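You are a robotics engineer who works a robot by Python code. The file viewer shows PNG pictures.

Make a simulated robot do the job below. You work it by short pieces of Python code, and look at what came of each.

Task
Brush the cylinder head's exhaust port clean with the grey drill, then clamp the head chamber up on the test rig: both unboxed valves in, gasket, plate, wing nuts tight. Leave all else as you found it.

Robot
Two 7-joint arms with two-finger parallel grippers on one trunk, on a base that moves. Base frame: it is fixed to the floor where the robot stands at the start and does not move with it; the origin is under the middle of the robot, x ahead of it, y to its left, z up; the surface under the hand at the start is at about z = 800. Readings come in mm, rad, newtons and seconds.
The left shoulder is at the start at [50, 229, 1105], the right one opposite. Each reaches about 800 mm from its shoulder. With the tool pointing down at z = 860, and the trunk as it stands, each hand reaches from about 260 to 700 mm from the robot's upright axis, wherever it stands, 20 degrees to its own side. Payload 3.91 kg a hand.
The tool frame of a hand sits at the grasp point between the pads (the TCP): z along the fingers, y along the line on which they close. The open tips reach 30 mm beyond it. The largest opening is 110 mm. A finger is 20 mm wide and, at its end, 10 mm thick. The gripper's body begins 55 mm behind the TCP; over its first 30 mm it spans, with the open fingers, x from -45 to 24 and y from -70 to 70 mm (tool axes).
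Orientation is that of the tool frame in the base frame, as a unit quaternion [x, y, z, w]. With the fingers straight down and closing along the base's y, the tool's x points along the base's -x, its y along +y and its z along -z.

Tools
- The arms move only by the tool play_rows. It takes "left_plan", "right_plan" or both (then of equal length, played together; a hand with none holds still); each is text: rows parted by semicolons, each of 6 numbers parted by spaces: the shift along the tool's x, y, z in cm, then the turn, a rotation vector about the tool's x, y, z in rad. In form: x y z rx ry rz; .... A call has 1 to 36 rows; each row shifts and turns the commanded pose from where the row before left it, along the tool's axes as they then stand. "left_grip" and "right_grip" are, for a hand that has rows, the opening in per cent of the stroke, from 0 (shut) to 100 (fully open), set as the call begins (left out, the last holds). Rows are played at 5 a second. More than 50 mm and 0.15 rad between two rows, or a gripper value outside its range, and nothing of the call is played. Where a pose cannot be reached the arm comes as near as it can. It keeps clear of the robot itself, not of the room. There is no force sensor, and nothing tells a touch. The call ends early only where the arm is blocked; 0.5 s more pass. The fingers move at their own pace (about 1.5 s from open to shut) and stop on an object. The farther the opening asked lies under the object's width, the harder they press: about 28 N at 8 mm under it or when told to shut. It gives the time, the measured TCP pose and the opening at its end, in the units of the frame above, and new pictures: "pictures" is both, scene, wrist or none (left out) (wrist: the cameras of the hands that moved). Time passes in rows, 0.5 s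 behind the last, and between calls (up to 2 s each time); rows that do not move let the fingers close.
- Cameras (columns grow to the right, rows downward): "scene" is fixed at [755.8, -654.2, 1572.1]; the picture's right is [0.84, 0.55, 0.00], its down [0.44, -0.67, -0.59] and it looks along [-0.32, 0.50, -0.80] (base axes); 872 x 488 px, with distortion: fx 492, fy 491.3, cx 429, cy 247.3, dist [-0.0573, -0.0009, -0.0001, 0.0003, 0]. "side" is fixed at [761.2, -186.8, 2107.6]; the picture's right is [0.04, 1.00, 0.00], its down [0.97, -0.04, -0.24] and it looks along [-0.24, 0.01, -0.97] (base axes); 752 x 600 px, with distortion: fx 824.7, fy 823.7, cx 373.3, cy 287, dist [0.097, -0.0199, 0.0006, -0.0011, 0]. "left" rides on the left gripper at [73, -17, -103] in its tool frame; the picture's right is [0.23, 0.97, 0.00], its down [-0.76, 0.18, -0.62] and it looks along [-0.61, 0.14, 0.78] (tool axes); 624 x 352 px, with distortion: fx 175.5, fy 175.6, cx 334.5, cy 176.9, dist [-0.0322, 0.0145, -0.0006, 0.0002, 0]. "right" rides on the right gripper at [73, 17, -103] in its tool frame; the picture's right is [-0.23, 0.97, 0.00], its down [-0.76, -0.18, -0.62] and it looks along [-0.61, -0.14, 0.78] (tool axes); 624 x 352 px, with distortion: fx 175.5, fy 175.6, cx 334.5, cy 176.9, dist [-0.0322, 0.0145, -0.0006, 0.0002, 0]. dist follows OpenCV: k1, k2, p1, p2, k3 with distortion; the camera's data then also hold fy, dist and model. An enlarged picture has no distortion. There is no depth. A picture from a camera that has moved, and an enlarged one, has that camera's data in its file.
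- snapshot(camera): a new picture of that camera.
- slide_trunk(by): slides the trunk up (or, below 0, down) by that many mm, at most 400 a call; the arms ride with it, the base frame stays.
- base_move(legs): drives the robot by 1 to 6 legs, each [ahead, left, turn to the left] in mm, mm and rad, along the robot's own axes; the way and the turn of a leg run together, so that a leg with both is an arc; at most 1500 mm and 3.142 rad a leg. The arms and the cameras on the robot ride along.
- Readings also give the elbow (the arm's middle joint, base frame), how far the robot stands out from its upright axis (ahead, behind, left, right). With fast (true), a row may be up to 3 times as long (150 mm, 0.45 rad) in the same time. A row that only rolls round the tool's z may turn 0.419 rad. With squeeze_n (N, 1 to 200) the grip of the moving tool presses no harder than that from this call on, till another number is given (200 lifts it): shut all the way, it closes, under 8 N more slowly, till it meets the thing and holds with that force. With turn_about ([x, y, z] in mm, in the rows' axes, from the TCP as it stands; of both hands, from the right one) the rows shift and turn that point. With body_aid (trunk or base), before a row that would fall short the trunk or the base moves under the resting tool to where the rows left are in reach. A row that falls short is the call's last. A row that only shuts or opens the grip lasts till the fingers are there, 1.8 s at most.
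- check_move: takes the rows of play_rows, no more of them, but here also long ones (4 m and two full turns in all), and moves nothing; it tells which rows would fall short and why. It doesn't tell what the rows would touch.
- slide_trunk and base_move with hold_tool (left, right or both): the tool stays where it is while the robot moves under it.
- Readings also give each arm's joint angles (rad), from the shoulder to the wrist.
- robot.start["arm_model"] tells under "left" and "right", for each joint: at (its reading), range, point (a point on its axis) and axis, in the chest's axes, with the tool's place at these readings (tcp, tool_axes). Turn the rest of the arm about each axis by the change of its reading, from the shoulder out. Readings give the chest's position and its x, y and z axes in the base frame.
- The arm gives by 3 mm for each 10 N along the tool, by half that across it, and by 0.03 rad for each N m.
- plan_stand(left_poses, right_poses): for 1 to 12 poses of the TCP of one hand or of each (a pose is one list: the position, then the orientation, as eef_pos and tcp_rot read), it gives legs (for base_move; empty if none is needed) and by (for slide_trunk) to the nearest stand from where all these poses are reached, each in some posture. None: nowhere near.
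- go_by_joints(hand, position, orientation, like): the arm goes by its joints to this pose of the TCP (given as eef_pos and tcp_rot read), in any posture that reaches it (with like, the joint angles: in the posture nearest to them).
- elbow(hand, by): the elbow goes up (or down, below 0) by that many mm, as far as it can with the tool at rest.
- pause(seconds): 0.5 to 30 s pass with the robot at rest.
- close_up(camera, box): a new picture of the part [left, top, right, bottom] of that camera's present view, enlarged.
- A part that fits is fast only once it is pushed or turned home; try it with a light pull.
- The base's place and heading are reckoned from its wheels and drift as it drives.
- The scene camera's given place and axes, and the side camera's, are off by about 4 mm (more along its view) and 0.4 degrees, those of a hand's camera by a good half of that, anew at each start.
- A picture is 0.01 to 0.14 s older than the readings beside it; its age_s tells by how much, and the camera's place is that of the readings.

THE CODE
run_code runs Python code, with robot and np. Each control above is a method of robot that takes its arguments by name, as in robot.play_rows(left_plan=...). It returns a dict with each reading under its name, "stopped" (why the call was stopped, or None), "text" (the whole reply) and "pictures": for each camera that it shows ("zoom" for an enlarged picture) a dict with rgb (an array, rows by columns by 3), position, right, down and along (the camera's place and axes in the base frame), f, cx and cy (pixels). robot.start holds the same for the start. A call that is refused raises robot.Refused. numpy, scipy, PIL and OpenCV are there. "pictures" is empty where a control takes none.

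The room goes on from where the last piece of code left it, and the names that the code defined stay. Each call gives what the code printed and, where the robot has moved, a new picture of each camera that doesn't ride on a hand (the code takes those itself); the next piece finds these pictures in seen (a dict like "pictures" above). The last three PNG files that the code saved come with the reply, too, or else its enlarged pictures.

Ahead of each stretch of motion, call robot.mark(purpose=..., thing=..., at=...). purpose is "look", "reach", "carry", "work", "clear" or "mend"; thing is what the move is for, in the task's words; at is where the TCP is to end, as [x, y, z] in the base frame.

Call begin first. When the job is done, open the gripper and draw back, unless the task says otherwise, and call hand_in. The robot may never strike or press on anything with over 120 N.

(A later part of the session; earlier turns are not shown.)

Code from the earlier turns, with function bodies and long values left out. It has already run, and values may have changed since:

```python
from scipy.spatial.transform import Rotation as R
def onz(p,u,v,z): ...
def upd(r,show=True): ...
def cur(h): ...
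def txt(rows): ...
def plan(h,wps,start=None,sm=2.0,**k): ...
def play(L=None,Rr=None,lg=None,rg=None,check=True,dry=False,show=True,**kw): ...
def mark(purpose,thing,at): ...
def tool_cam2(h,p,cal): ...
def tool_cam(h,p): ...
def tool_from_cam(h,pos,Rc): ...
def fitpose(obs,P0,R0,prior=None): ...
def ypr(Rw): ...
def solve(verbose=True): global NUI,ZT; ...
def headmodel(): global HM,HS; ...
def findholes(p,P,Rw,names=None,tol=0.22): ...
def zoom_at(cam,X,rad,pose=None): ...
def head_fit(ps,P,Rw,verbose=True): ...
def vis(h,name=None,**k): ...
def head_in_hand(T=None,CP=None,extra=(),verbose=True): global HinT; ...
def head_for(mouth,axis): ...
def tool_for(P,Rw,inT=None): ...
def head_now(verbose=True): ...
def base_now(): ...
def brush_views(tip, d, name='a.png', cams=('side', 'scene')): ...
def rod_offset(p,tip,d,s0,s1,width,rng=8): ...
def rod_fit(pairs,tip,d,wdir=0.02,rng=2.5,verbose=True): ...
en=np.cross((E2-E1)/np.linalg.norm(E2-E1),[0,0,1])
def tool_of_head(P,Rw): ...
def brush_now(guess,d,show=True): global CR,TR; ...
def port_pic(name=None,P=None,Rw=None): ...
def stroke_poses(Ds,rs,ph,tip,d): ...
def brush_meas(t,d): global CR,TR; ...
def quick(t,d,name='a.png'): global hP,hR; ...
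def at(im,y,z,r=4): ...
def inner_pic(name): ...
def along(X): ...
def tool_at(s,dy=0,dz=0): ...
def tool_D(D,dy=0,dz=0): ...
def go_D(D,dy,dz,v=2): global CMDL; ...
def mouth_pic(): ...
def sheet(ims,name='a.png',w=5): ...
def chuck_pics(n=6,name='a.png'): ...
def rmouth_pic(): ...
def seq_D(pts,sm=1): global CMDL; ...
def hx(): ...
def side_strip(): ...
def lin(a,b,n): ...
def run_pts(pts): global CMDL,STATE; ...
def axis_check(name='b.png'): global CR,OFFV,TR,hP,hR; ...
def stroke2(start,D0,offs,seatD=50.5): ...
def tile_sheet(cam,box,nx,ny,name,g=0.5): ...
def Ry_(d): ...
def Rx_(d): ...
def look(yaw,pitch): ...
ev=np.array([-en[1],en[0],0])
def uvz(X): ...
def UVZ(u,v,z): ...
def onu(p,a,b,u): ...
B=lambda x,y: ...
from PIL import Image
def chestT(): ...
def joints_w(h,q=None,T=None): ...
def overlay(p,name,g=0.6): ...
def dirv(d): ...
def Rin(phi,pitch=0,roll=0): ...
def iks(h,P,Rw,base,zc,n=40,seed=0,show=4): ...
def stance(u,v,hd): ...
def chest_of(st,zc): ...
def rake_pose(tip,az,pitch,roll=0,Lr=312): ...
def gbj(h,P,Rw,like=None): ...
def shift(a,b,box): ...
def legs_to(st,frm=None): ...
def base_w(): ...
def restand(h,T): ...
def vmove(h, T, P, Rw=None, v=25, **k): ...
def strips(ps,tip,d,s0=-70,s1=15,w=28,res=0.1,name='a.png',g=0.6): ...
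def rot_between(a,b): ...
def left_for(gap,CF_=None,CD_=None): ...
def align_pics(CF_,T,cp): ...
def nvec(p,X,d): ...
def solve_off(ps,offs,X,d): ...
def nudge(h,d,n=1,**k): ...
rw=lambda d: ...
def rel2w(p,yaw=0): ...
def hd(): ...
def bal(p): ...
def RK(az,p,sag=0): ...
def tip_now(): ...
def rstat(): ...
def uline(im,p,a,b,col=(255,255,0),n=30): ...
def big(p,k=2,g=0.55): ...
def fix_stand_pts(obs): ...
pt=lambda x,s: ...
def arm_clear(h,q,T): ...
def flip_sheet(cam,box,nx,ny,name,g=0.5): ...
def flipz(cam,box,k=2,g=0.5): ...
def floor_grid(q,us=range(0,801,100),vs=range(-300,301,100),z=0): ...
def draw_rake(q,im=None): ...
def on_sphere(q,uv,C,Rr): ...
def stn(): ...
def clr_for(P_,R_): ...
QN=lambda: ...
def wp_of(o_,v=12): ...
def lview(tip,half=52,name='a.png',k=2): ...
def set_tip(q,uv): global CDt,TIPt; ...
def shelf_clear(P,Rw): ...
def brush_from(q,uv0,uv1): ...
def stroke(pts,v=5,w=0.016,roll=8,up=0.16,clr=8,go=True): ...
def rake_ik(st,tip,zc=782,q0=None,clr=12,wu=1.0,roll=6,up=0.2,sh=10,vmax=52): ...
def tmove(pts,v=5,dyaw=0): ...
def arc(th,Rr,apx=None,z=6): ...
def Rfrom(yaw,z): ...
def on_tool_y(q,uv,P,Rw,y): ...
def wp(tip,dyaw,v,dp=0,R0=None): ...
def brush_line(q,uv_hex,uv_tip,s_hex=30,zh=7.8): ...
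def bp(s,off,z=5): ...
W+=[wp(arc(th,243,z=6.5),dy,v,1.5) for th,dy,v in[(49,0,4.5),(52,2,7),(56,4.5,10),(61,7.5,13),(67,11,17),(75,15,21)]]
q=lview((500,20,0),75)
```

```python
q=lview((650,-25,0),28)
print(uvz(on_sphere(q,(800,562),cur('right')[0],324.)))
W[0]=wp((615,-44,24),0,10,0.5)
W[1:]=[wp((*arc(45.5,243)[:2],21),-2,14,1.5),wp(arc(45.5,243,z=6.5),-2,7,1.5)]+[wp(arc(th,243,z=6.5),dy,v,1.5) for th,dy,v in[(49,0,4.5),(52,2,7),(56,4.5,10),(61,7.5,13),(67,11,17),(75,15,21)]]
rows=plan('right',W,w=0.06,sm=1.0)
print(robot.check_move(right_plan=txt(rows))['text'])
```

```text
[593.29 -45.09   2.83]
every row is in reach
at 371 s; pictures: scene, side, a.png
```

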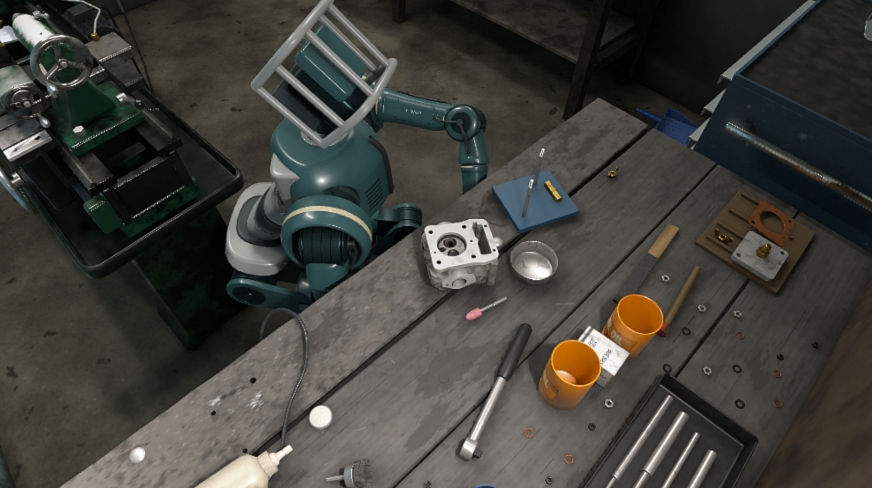

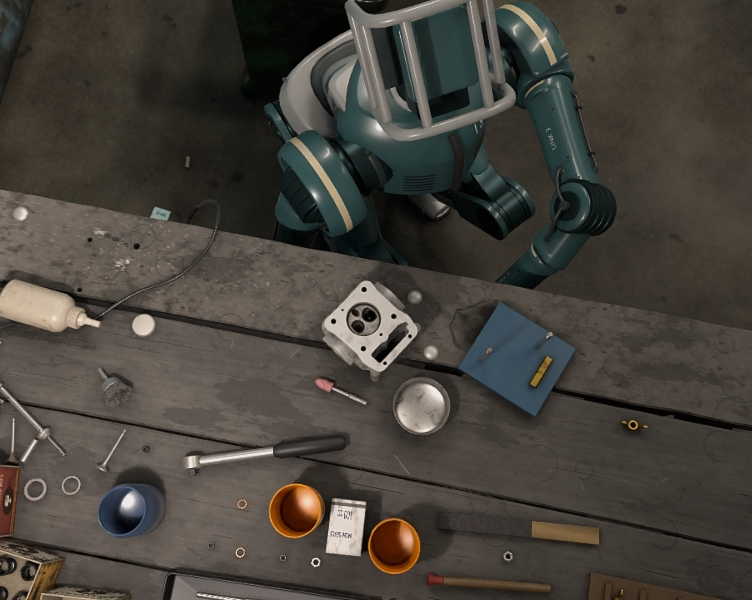

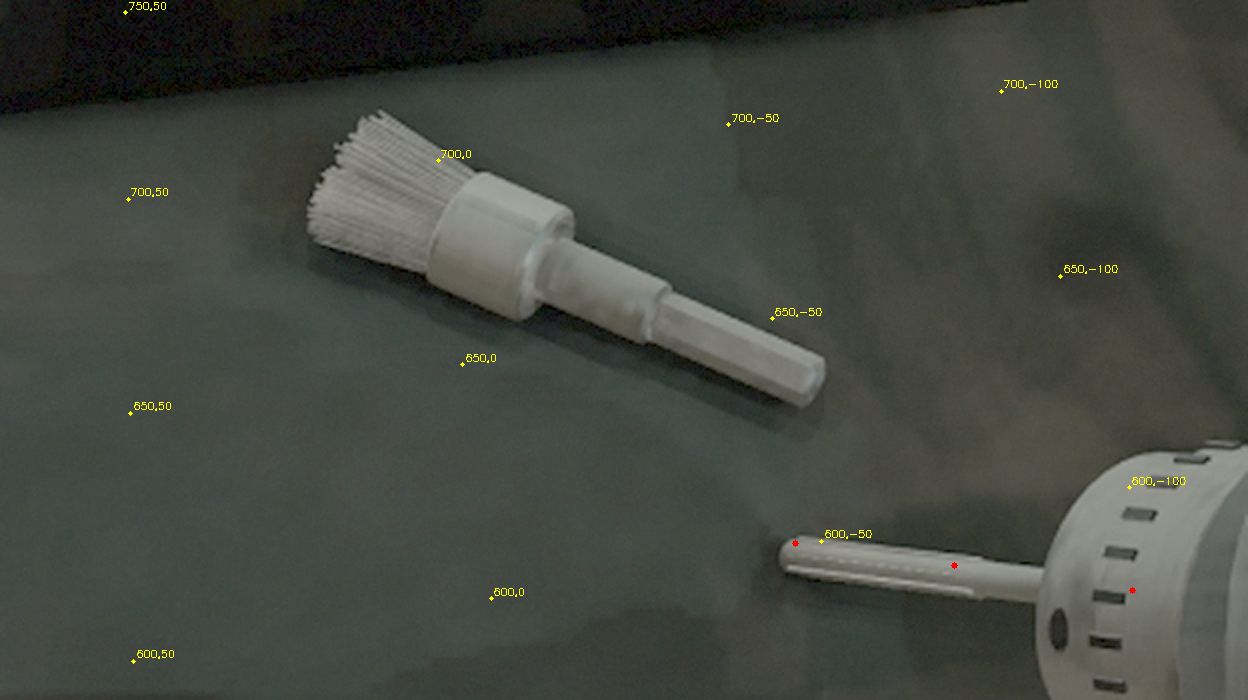

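```python
W=[wp((610,-44,30),0,10,0.5),wp((*arc(45,243)[:2],26),-2,14,1.5),wp((*arc(45,243)[:2],18),-2,8,1.5)]
mark('mend','fallen brush, rake it out',W[-1][0])
r=play(None,plan('right',W,w=0.06,sm=1.0));rstat()
q=lview((650,-25,0),28)
```

```text
t 371.4 stopped: stopped in row 2 (right hand): the arm was blocked (arm near the robot's body); the commanded pose is now the measured one
  left [555.08 -98.43 476.  ] yaw -47.7 z [ 50.31 -56.63 -65.29] w 100.2 q [ 1.71 -0.33 -2.4   1.41 -0.52 -0.13  2.56]
  right [ 694.49 -322.93  178.3 ] yaw 72.7 z [ 85.11  -3.43 -52.4 ] w 62.7 q [-0.03  0.35 -0.02  0.79 -1.72 -0.3   0.96]
clock: 371.4
left_eef_pos: [552.6, -97.2, 476.0]
left_tcp_rot: [0.366, 0.832, -0.175, 0.378]
left_gripper_width: 100.2
left_joint angles: [1.712, -0.332, -2.398, 1.408, -0.52, -0.131, 2.564]
left_elbow: [321.5, 171.6, 815.0]
right_eef_pos: [691.2, -322.2, 178.3]
right_tcp_rot: [-0.558, 0.671, -0.328, 0.361]
right_gripper_width: 62.7
right_joint angles: [-0.026, 0.351, -0.023, 0.791, -1.723, -0.305, 0.956]
right_elbow: [327.7, -356.8, 494.2]
right joints allow a turn about the tool's z of: [2.094, -0.698]
trunk travel left (down, up): [-9.0, 494.0]
robot x, y, heading: [97.0, -105.5, 0.556]
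stands out: [457.0, 295.0, 295.0, 539.0]
chest position: [95.7, -104.2, 789.9]
chest axes: [[0.8478, 0.5304, -0.001], [-0.5304, 0.8478, 0.0012], [0.0015, -0.0005, 1.0]]
stopped in row 2 (right hand): the arm was blocked (arm near the robot's body); the commanded pose is now the measured one
tip [595.2 -43.7   5.2] az 17.1 pitch 32.1 roll 8.0 TCP [ 332. -120.  178.] S [-100. -169.  790.] E [ -16. -235.  498.] W [ 172. -149.  279.] clear [ 38.  38.  39. 130. 137.]
at 372 s; pictures: scene, side, a.png
```

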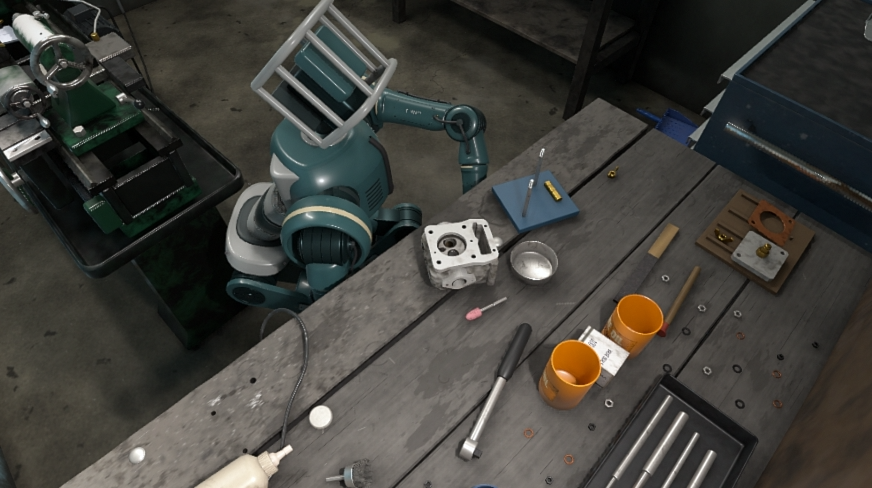

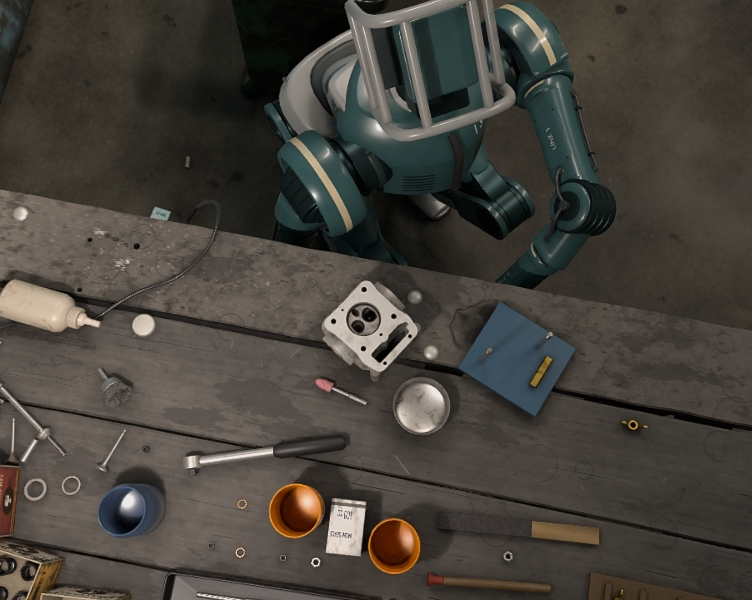

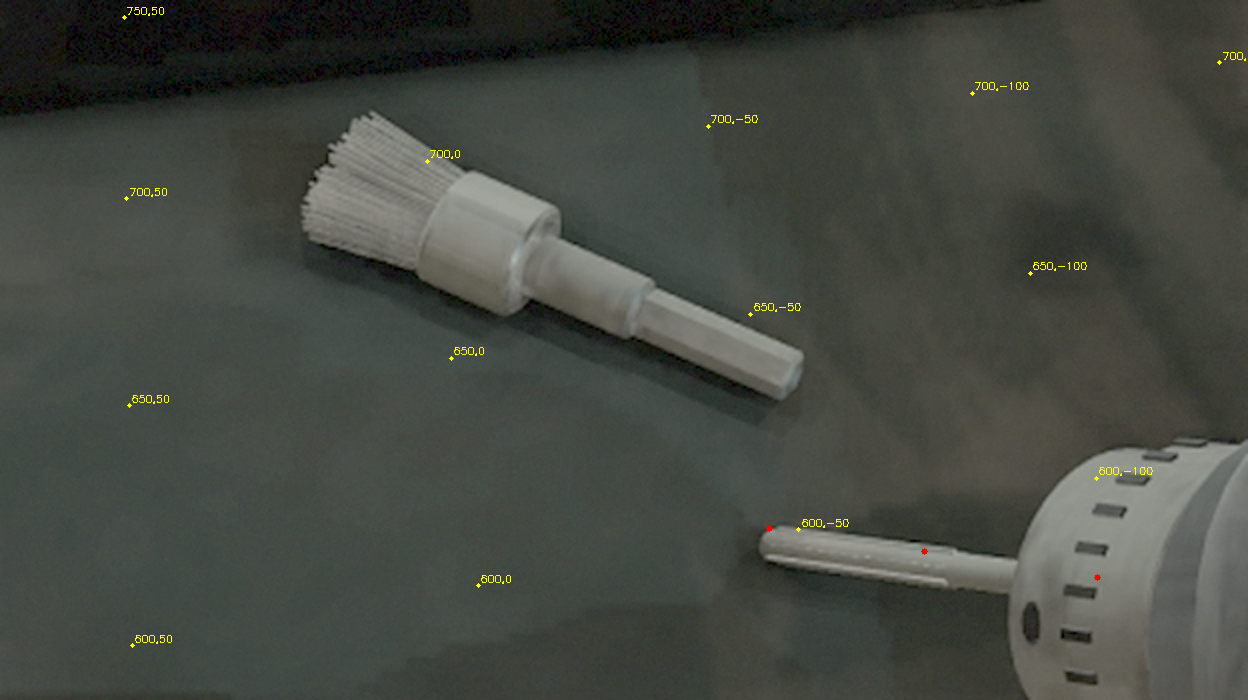

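```python
W=[wp((610,-44,32),0,10,0.5),wp((*arc(45,243)[:2],28),-2,14,1.5),wp((*arc(45,243)[:2],20),-2,8,1.5)]
PL,RL=cur('left')
mark('mend','fallen brush, rake it out',W[-1][0])
r=play(plan('left',[(PL+22*ev+12*en,RL,14)],sm=0.5),plan('right',W,w=0.06,sm=1.0));rstat()
q=lview((650,-25,0),28)
```

```text
t 374.3 stopped: None
  left [566.43 -83.19 473.9 ] yaw -48.3 z [ 48.73 -57.19 -65.99] w 100.2 q [ 1.65 -0.27 -2.35  1.35 -0.57 -0.04  2.52]
  right [ 764.7  -324.78  198.4 ] yaw 71.5 z [ 83.14  -6.45 -55.19] w 62.7 q [ 0.21  0.36  0.07  0.57 -1.76 -0.19  0.88]
tip [660.9 -40.5  16.4] az 15.1 pitch 34.0 roll 7.9 TCP [ 401. -106.  198.] S [ -99. -169.  790.] E [  36. -191.  511.] W [ 244. -129.  303.] clear [ 37.  27.  14. 114. 121.]
at 374 s; pictures: scene, side, a.png
```

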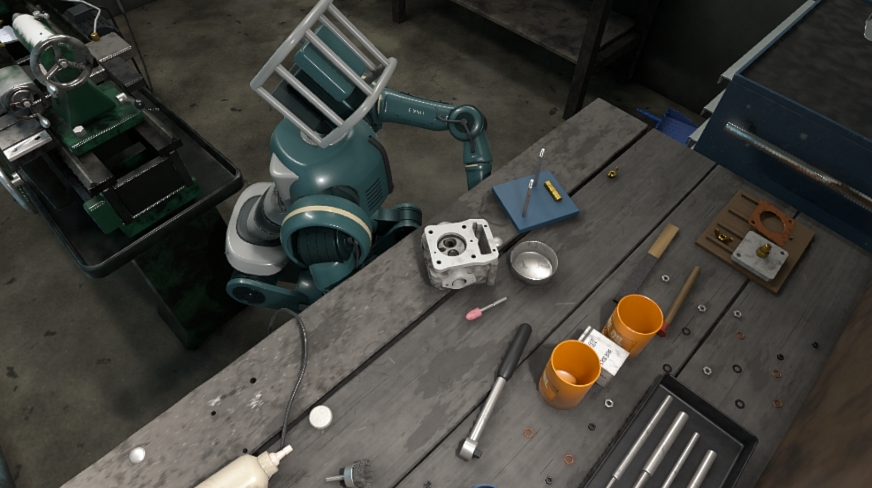

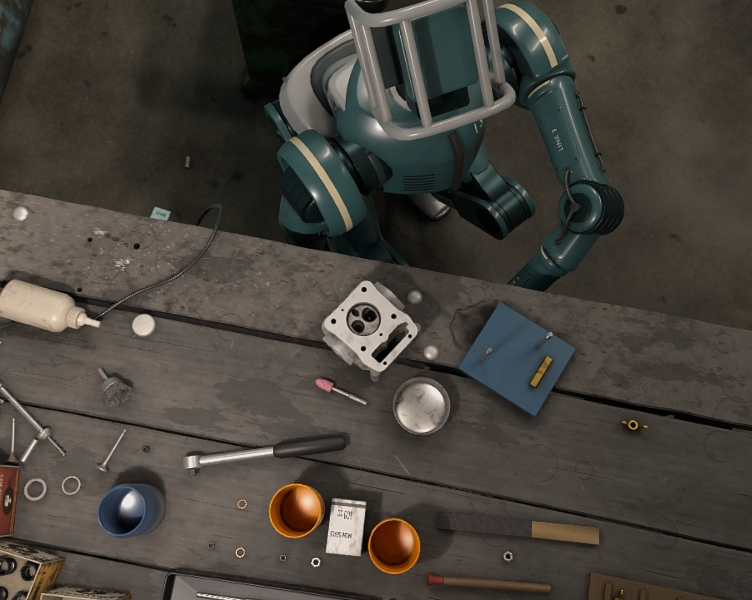

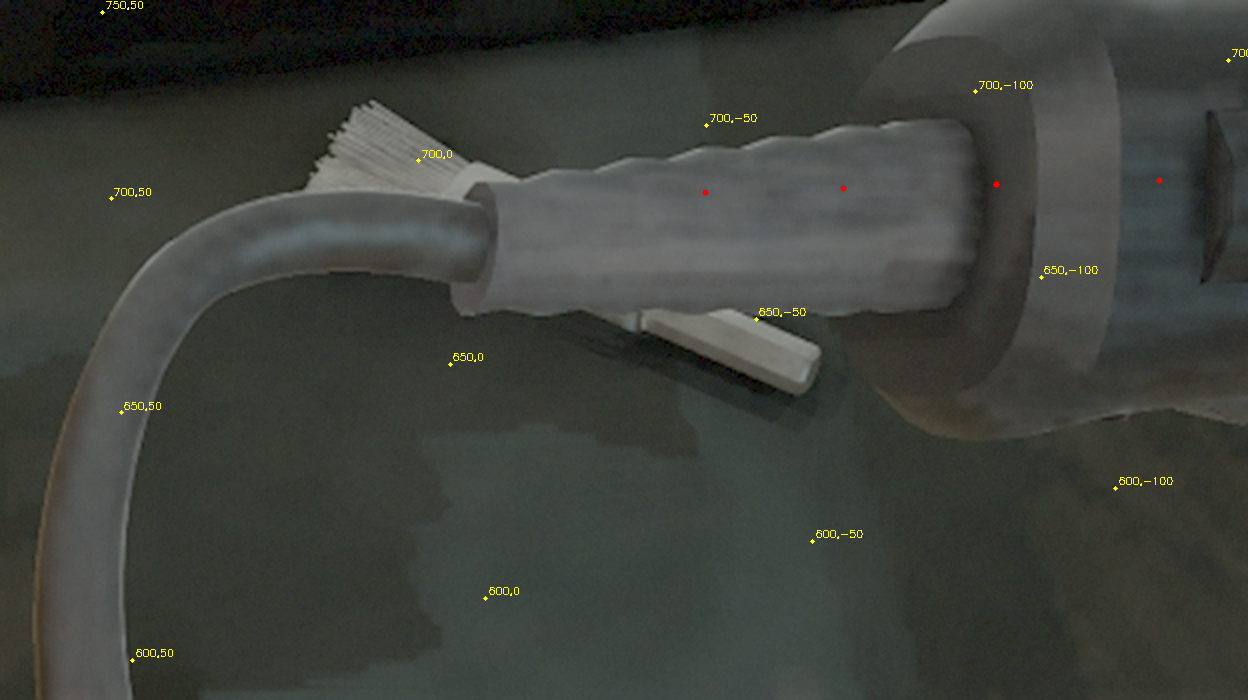

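```python
W=[wp(arc(45.3,243,z=6.5),0,6,0)]+[wp(arc(th,243,z=6.5),dy,v,0) for th,dy,v in[(49,2,4.5),(52,4,7),(56,6.5,10),(61,9.5,13),(67,13,17),(75,17,21)]]
mark('mend','fallen brush, rake it out',W[-1][0])
r=play(None,plan('right',W,w=0.06,sm=1.0));rstat()
q=lview((500,20,0),75)
```

```text
t 376.9 stopped: None
  left [566.53 -83.09 473.8 ] yaw -48.2 z [ 48.95 -57.07 -65.93] w 100.2 q [ 1.65 -0.27 -2.35  1.35 -0.57 -0.04  2.52]
  right [ 685.17 -317.26  190.7 ] yaw 89.4 z [ 81.47  17.73 -55.21] w 62.7 q [-0.1   0.53 -0.26  0.89 -1.9  -0.23  1.26]
tip [551.8  20.9   8.3] az 31.9 pitch 34.1 roll 7.2 TCP [ 322. -116.  191.] S [ -99. -169.  790.] E [   4. -281.  519.] W [ 179. -183.  295.] clear [ 37.  31.  25. 106. 113.]
at 377 s; pictures: scene, side, a.png
```

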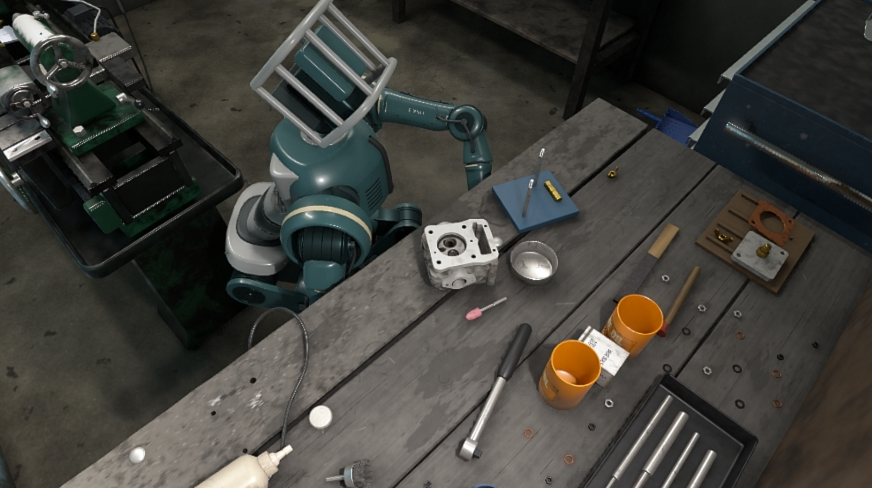

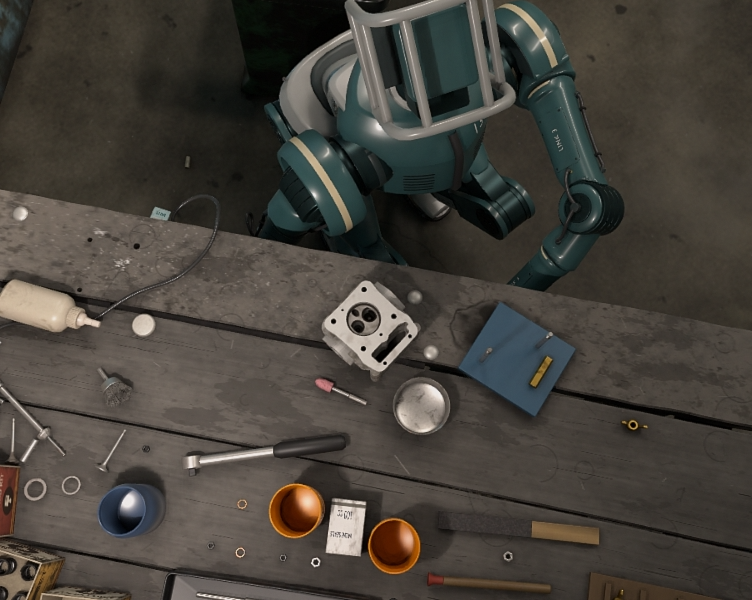

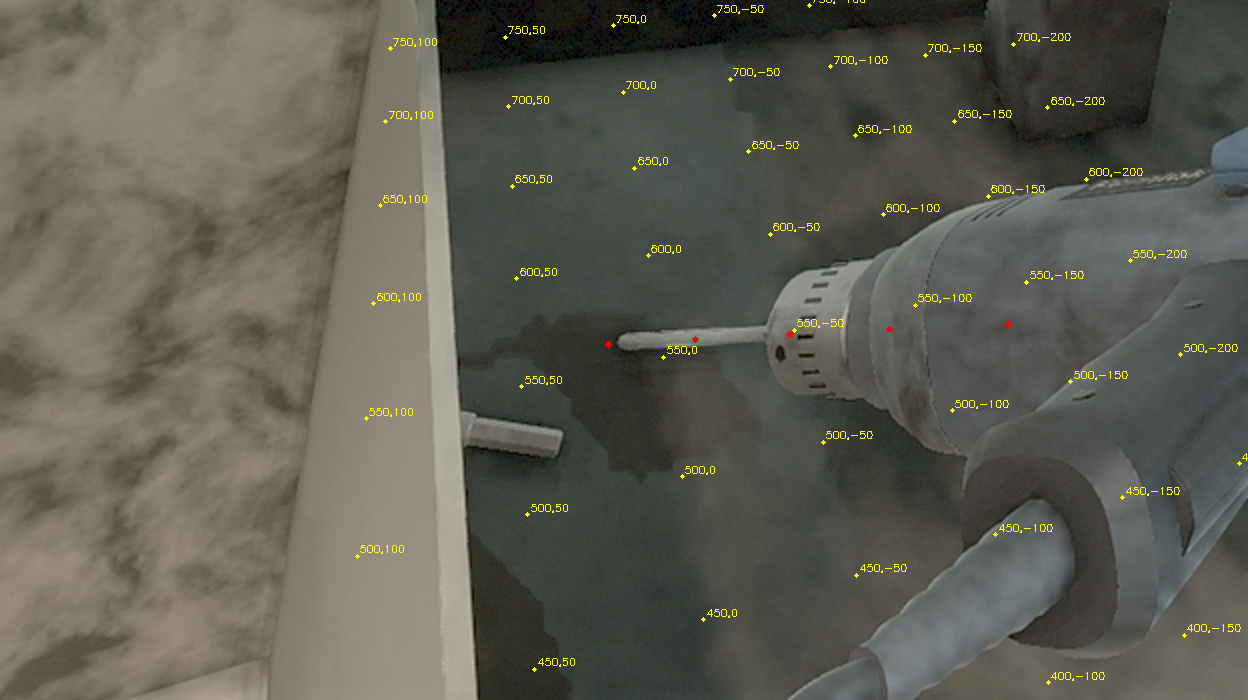

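```python
q=lview((532,36,0),22)
Image.fromarray(q['rgb']).save('b.png')
```

```text
at 378 s; pictures: a.png, b.png
```

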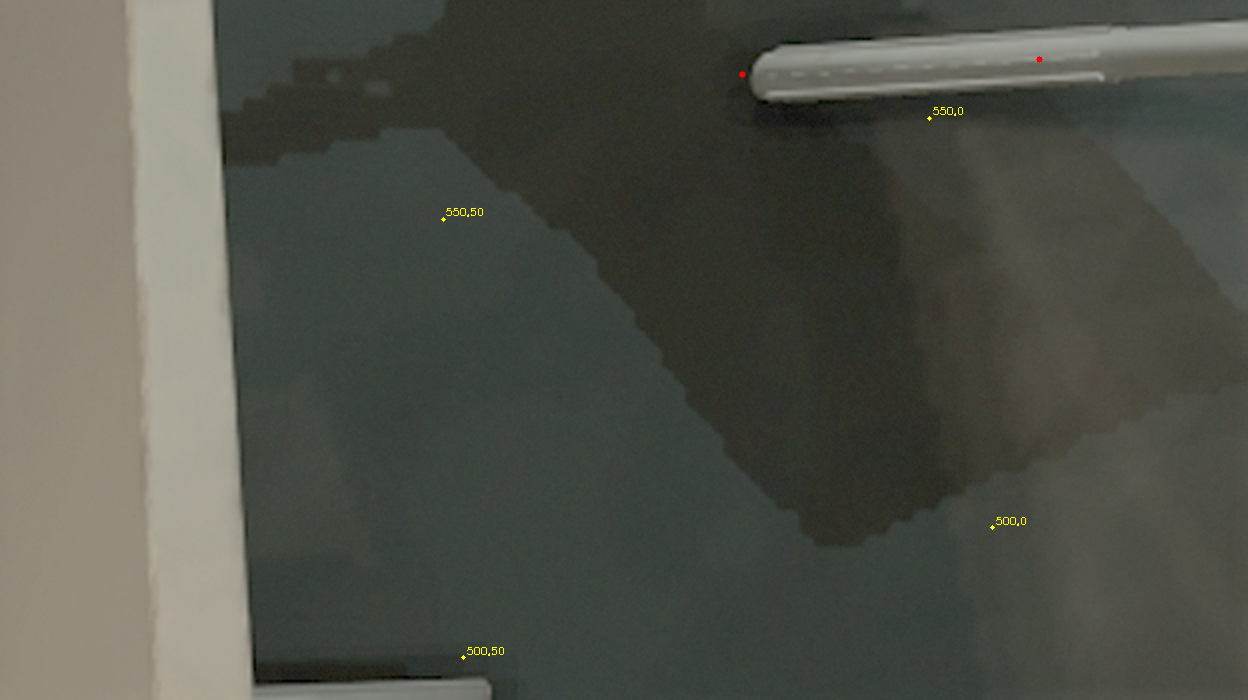

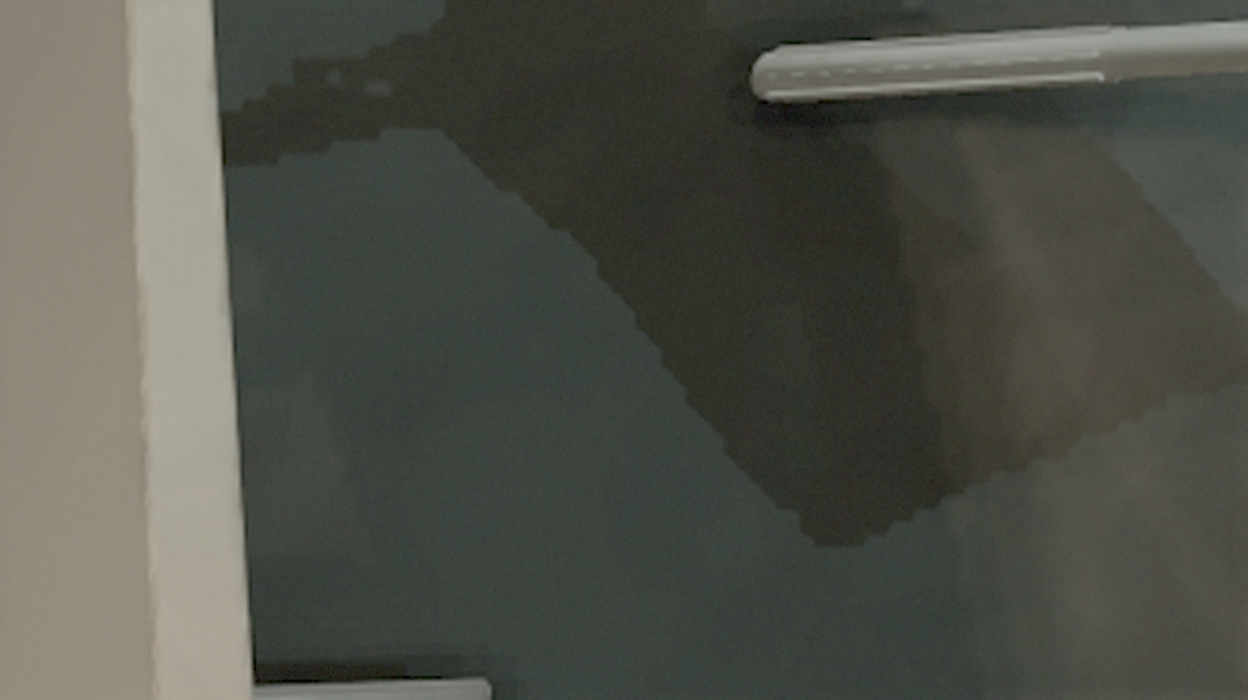

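```python
q=lview((505,36,0),28)
q2=lview((400,20,0),120,'b.png')
```

```text
at 378 s; pictures: a.png, b.png
```

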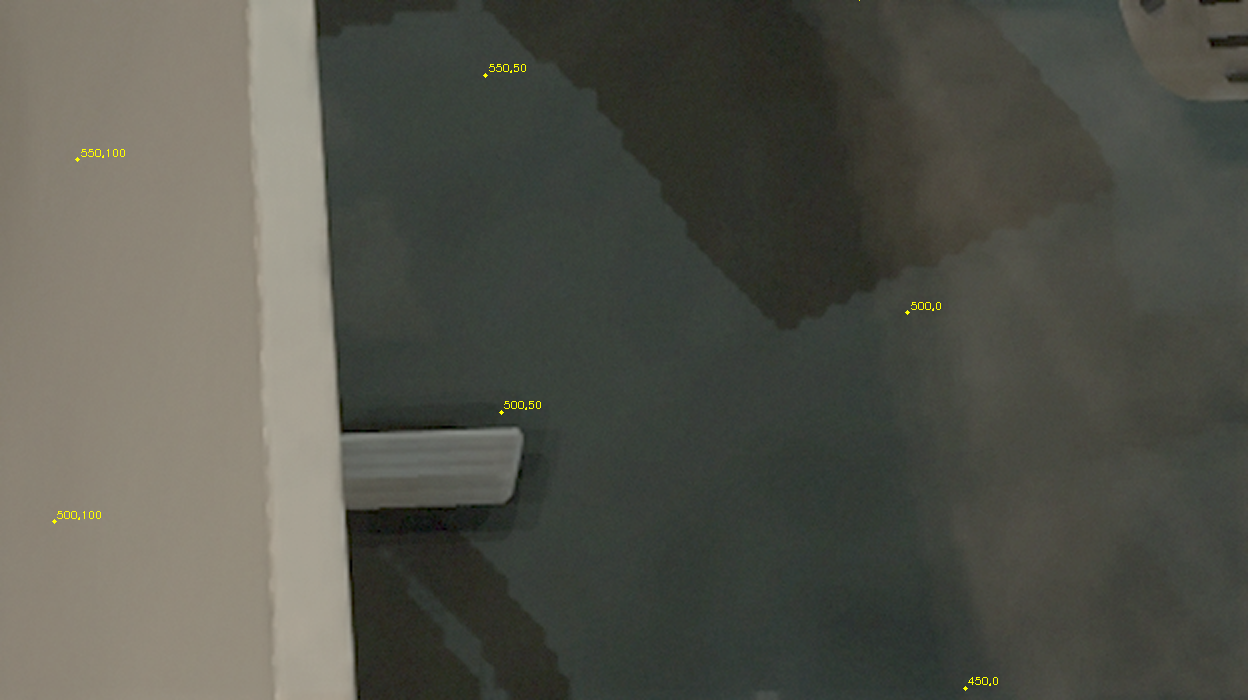

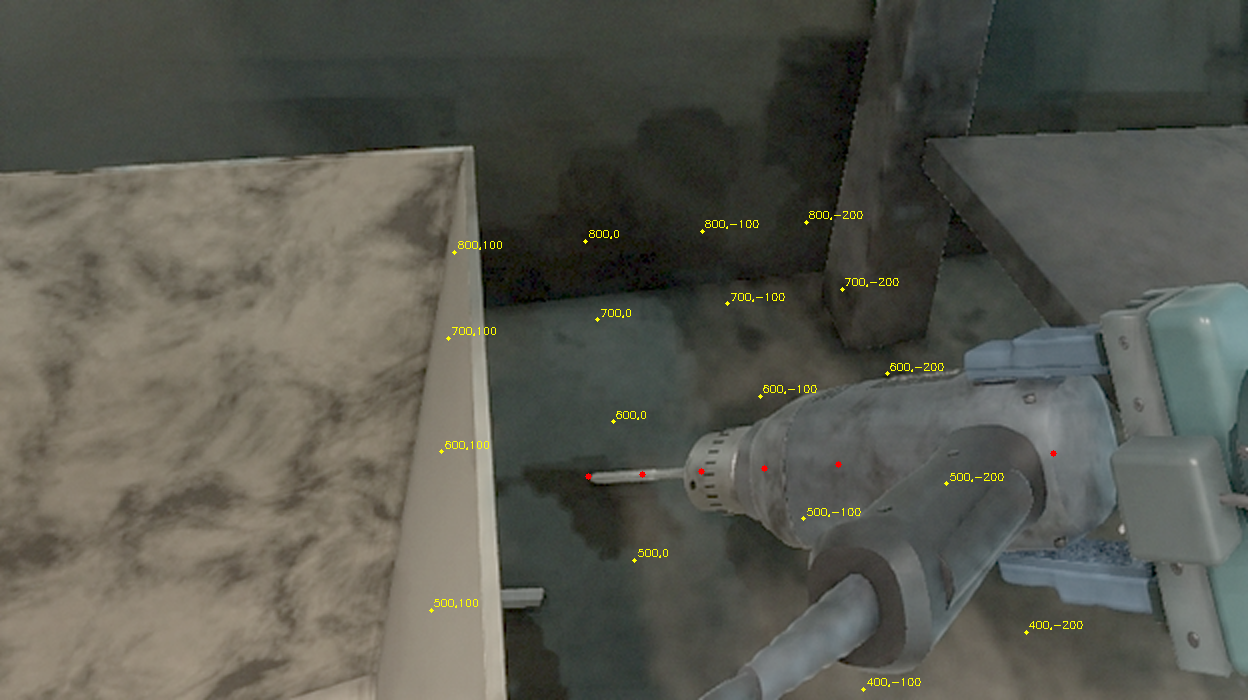

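```python
q=lview((495,40,0),22)
Image.fromarray(q['rgb']).save('b.png')
print(uvz(q['position']))
```

```text
[ 44.11 142.8  487.56]
at 378 s; pictures: a.png, b.png
```

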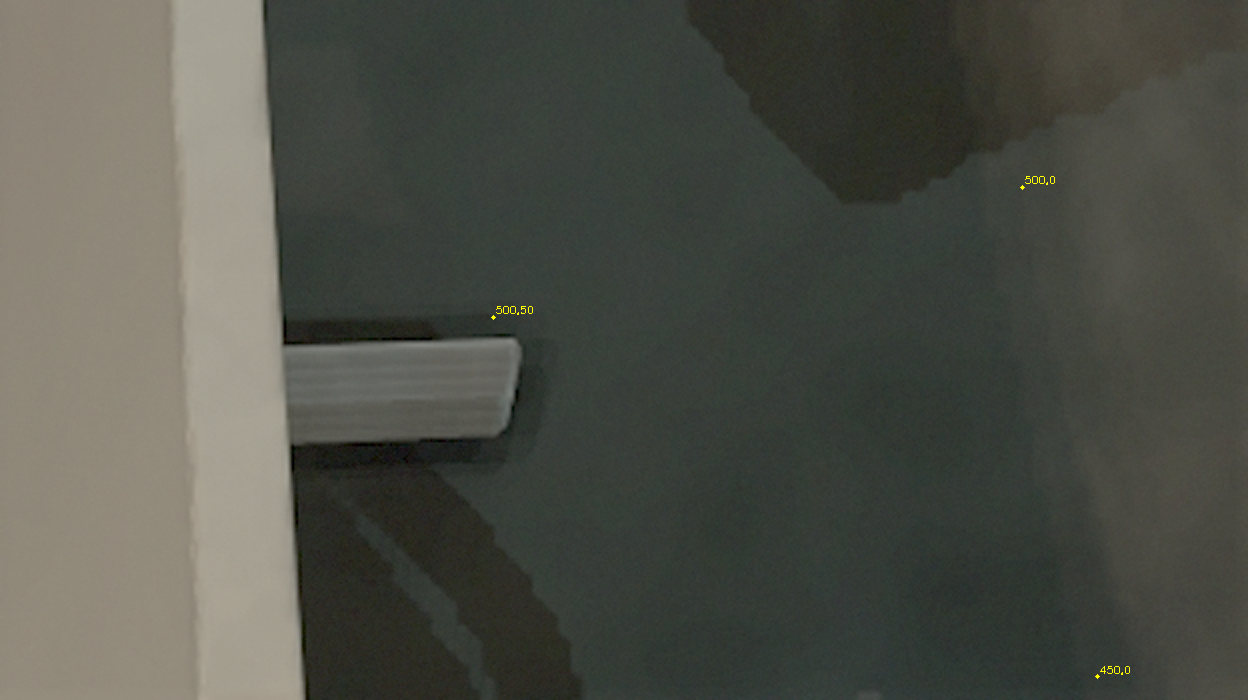

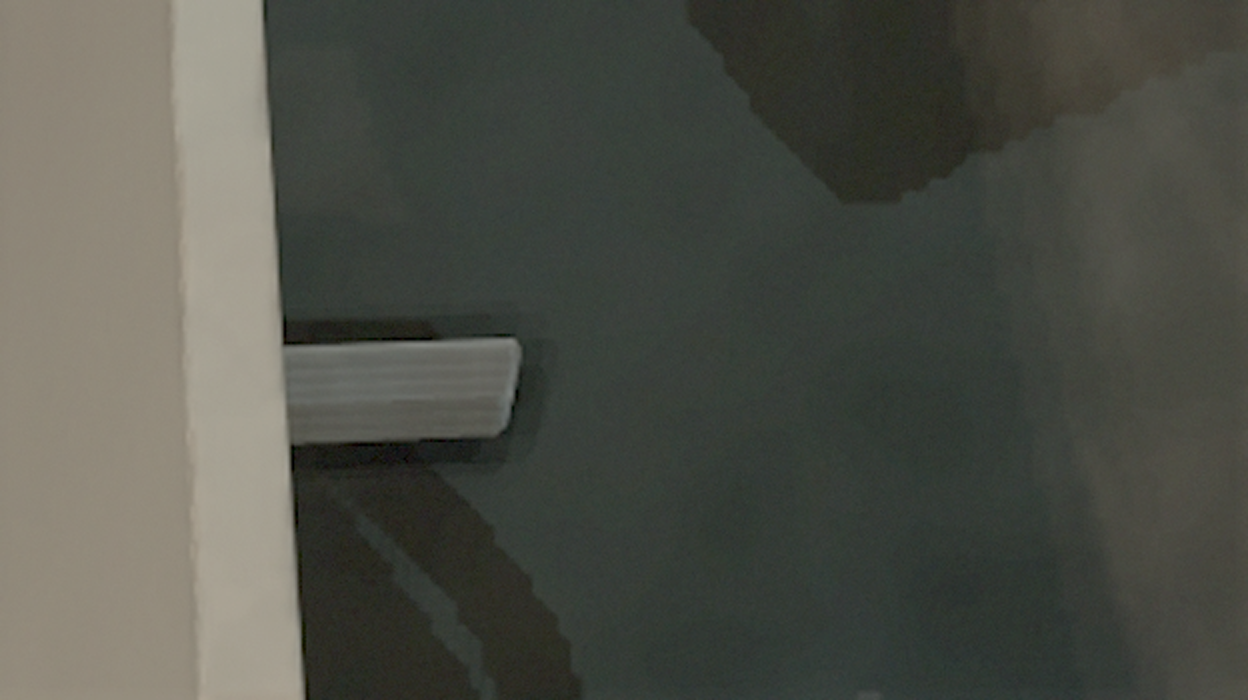

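```python
upd(robot.pause(seconds=2.0),False)
q=lview((480,40,0),28)
Image.fromarray(q['rgb']).save('b.png')
```

```text
at 380 s; pictures: scene, side, a.png, b.png
```

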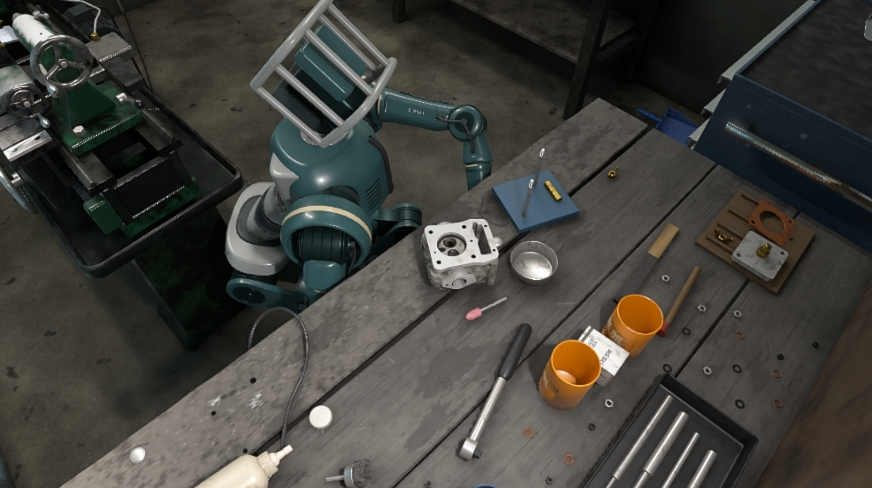

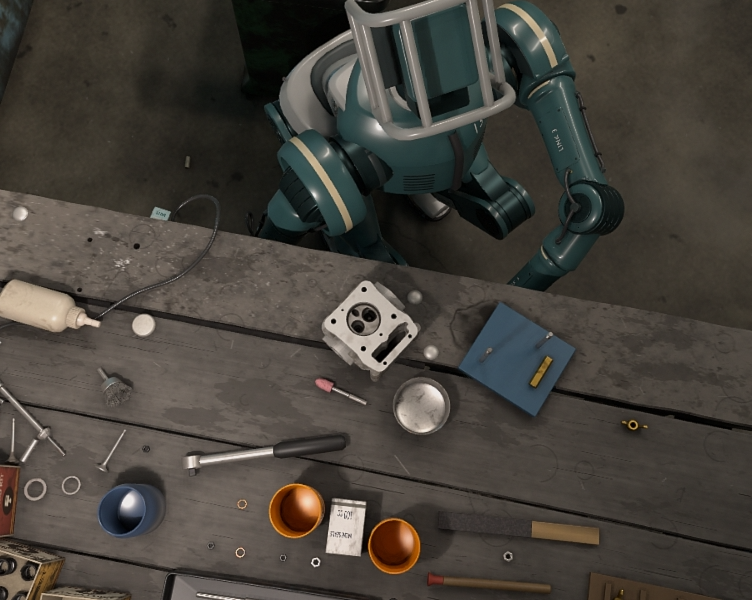

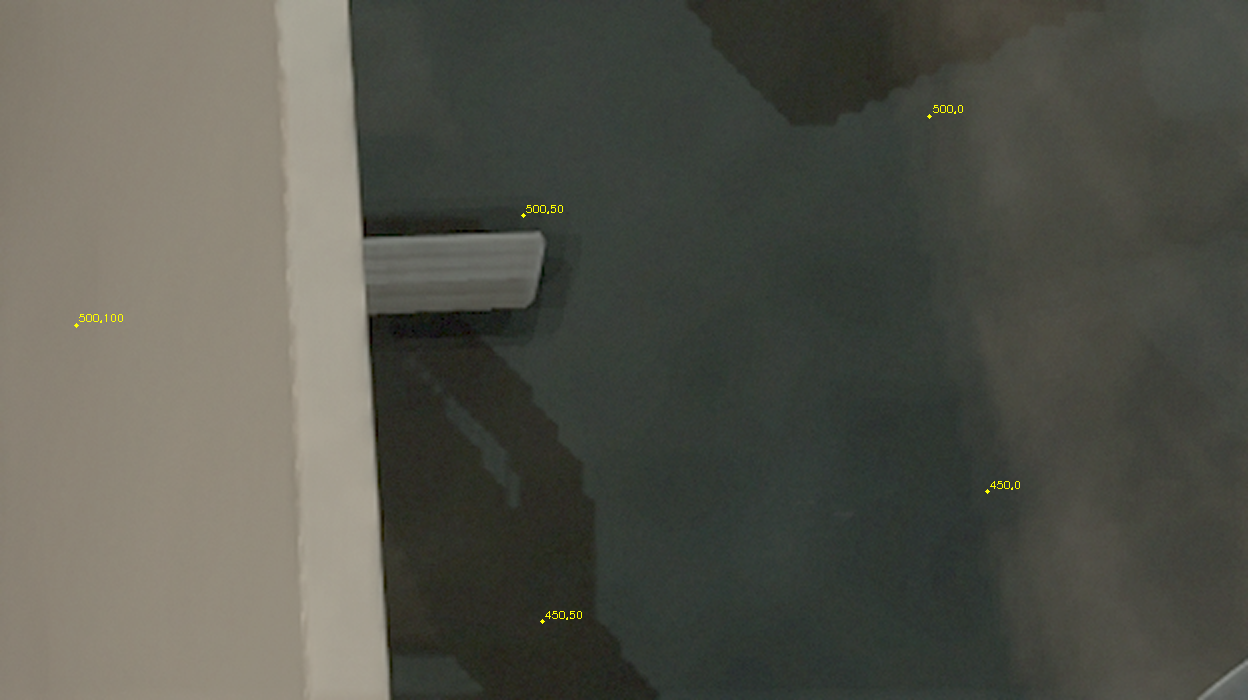

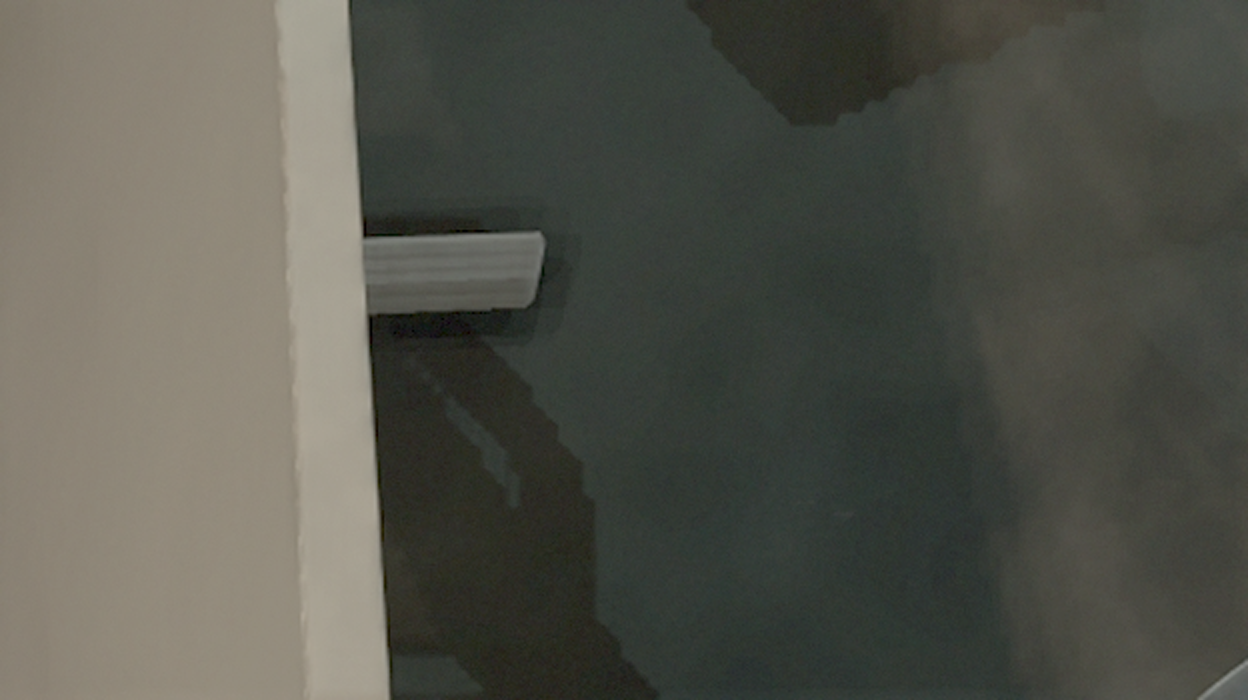

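```python
for (p0,p1,z) in [((365,239),(541,232),9),((370,313),(527,306),5)]:
    a=uvz(onz(q,*p1,z));b=uvz(onz(q,*p0,z));print(a,b,np.degrees(np.arctan2(*(b-a)[[1,0]])))
print(uvz(onz(q,538,269,7)))
q2=lview((450,80,0),150,'b.png')
Image.fromarray(q2['rgb']).save('c.png')
```

```text
[488.79  49.74   9.  ] [493.52  69.58   9.  ] 76.59056119643405
[483.39  50.96   5.  ] [487.56  68.47   5.  ] 76.61550487983095
[485.94  49.9    7.  ]
at 380 s; pictures: b.png, c.png
```

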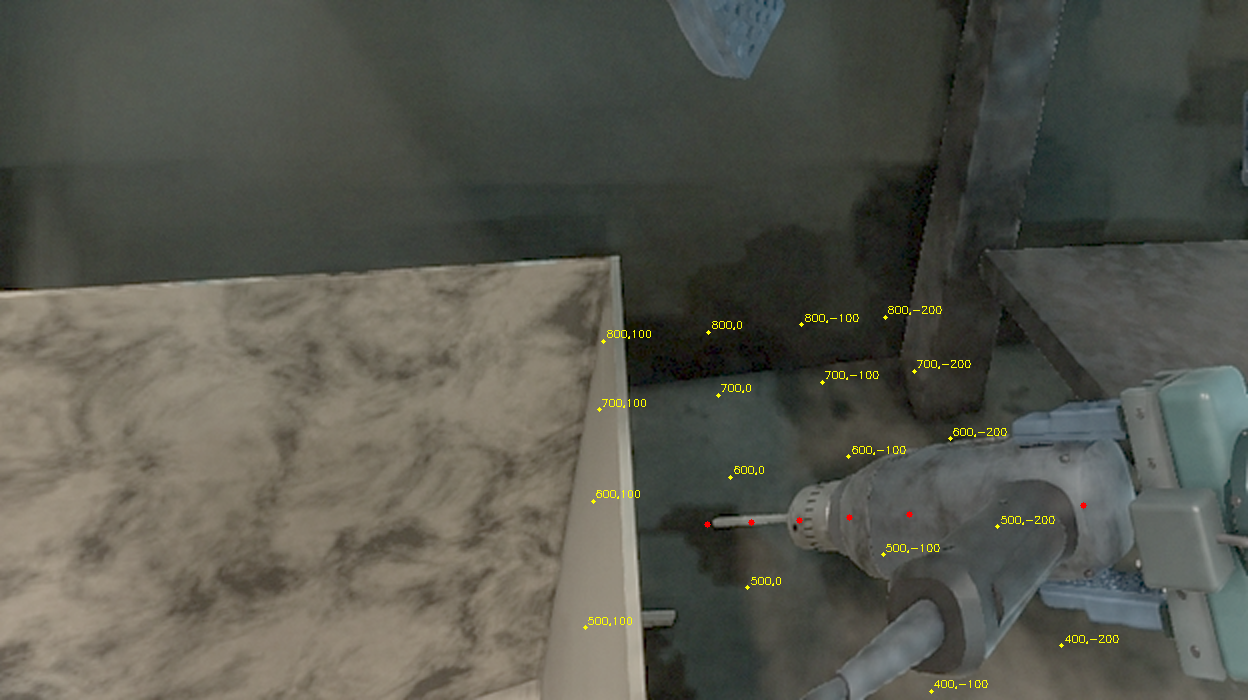

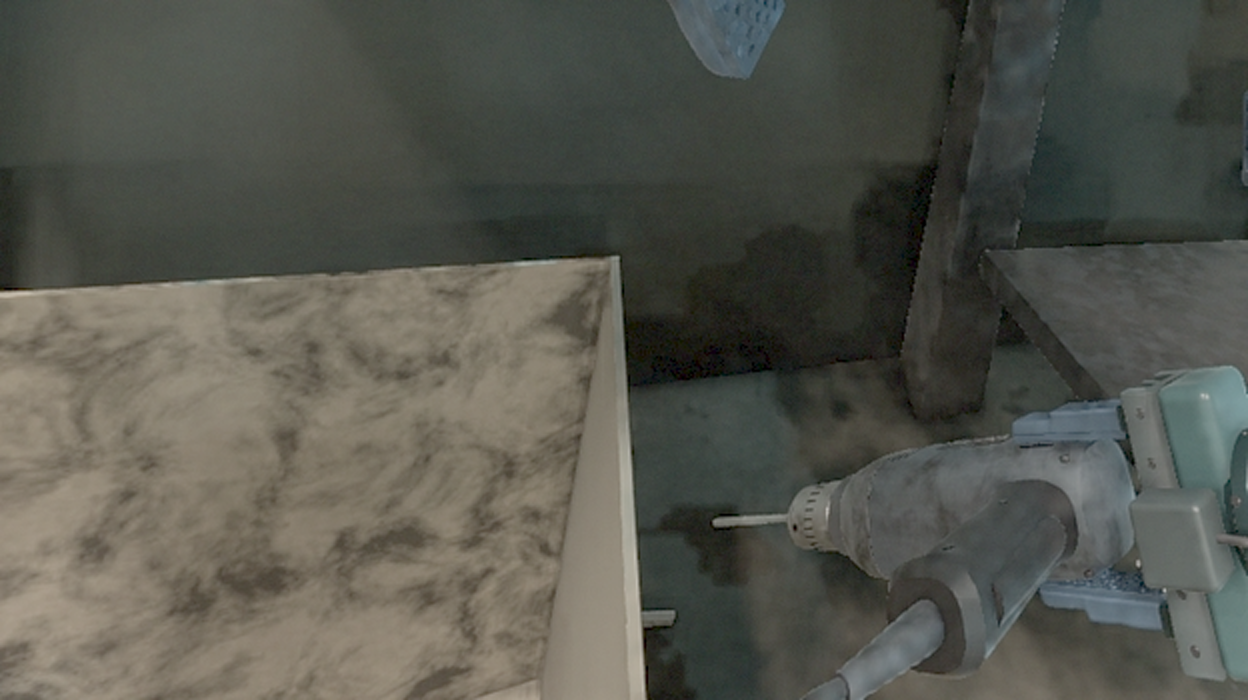

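```python
print('box rear top corner',uvz(onz(q2,618,257,250)),'inner bottom',uvz(onz(q2,540,680,6)))
PL,RL=cur('left');CL=np.array([73,-17,-103.])
print('left TCP',uvz(PL),'x',[RL[:,0]@en,RL[:,0]@ev,RL[2,0]],'z',[RL[:,2]@en,RL[:,2]@ev,RL[2,2]])
for a in(-90,-60,-30,30,60):
    Rn=RL@R.from_rotvec([0,0,np.radians(a)]).as_matrix();c=PL+Rn@CL;al=Rn@np.array([-0.61,0.14,0.78]);rt=Rn@np.array([0.23,0.97,0]);dn=Rn@np.array([-0.76,0.18,-0.62])
    o=[]
    for t in[(500,100,0),(550,-30,0),(300,-120,0),(150,-60,0)]:
        x=UVZ(*t)-c;o.append((int(334+175*(x@rt)/(x@al)),int(177+175*(x@dn)/(x@al))))
    print(a,'cam',uvz(c).round(),o)
```

```text
box rear top corner [493.94 117.01 250.  ] inner bottom [468.77 121.97   6.  ]
left TCP [153.75  85.41 473.9 ] x [np.float64(-0.5486958339619147), np.float64(0.36631282028830464), np.float64(-0.7514970389065191)] z [np.float64(0.604691655781553), np.float64(-0.4468287326945064), np.float64(-0.6593118268822307)]
-90 cam [ 59.  66. 556.] [(363, 145), (348, 114), (408, 60), (475, 59)]
-60 cam [ 38.  81. 527.] [(397, 122), (368, 100), (403, 10), (486, -50)]
-30 cam [ 32. 110. 502.] [(423, 79), (382, 75), (372, -31), (430, -175)]
30 cam [ 65. 175. 487.] [(408, -51), (371, 11), (279, -15), (203, -122)]
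60 cam [ 95. 195. 502.] [(347, -91), (344, -6), (259, 33), (181, 2)]
at 380 s; pictures: none, as the robot has not moved
```

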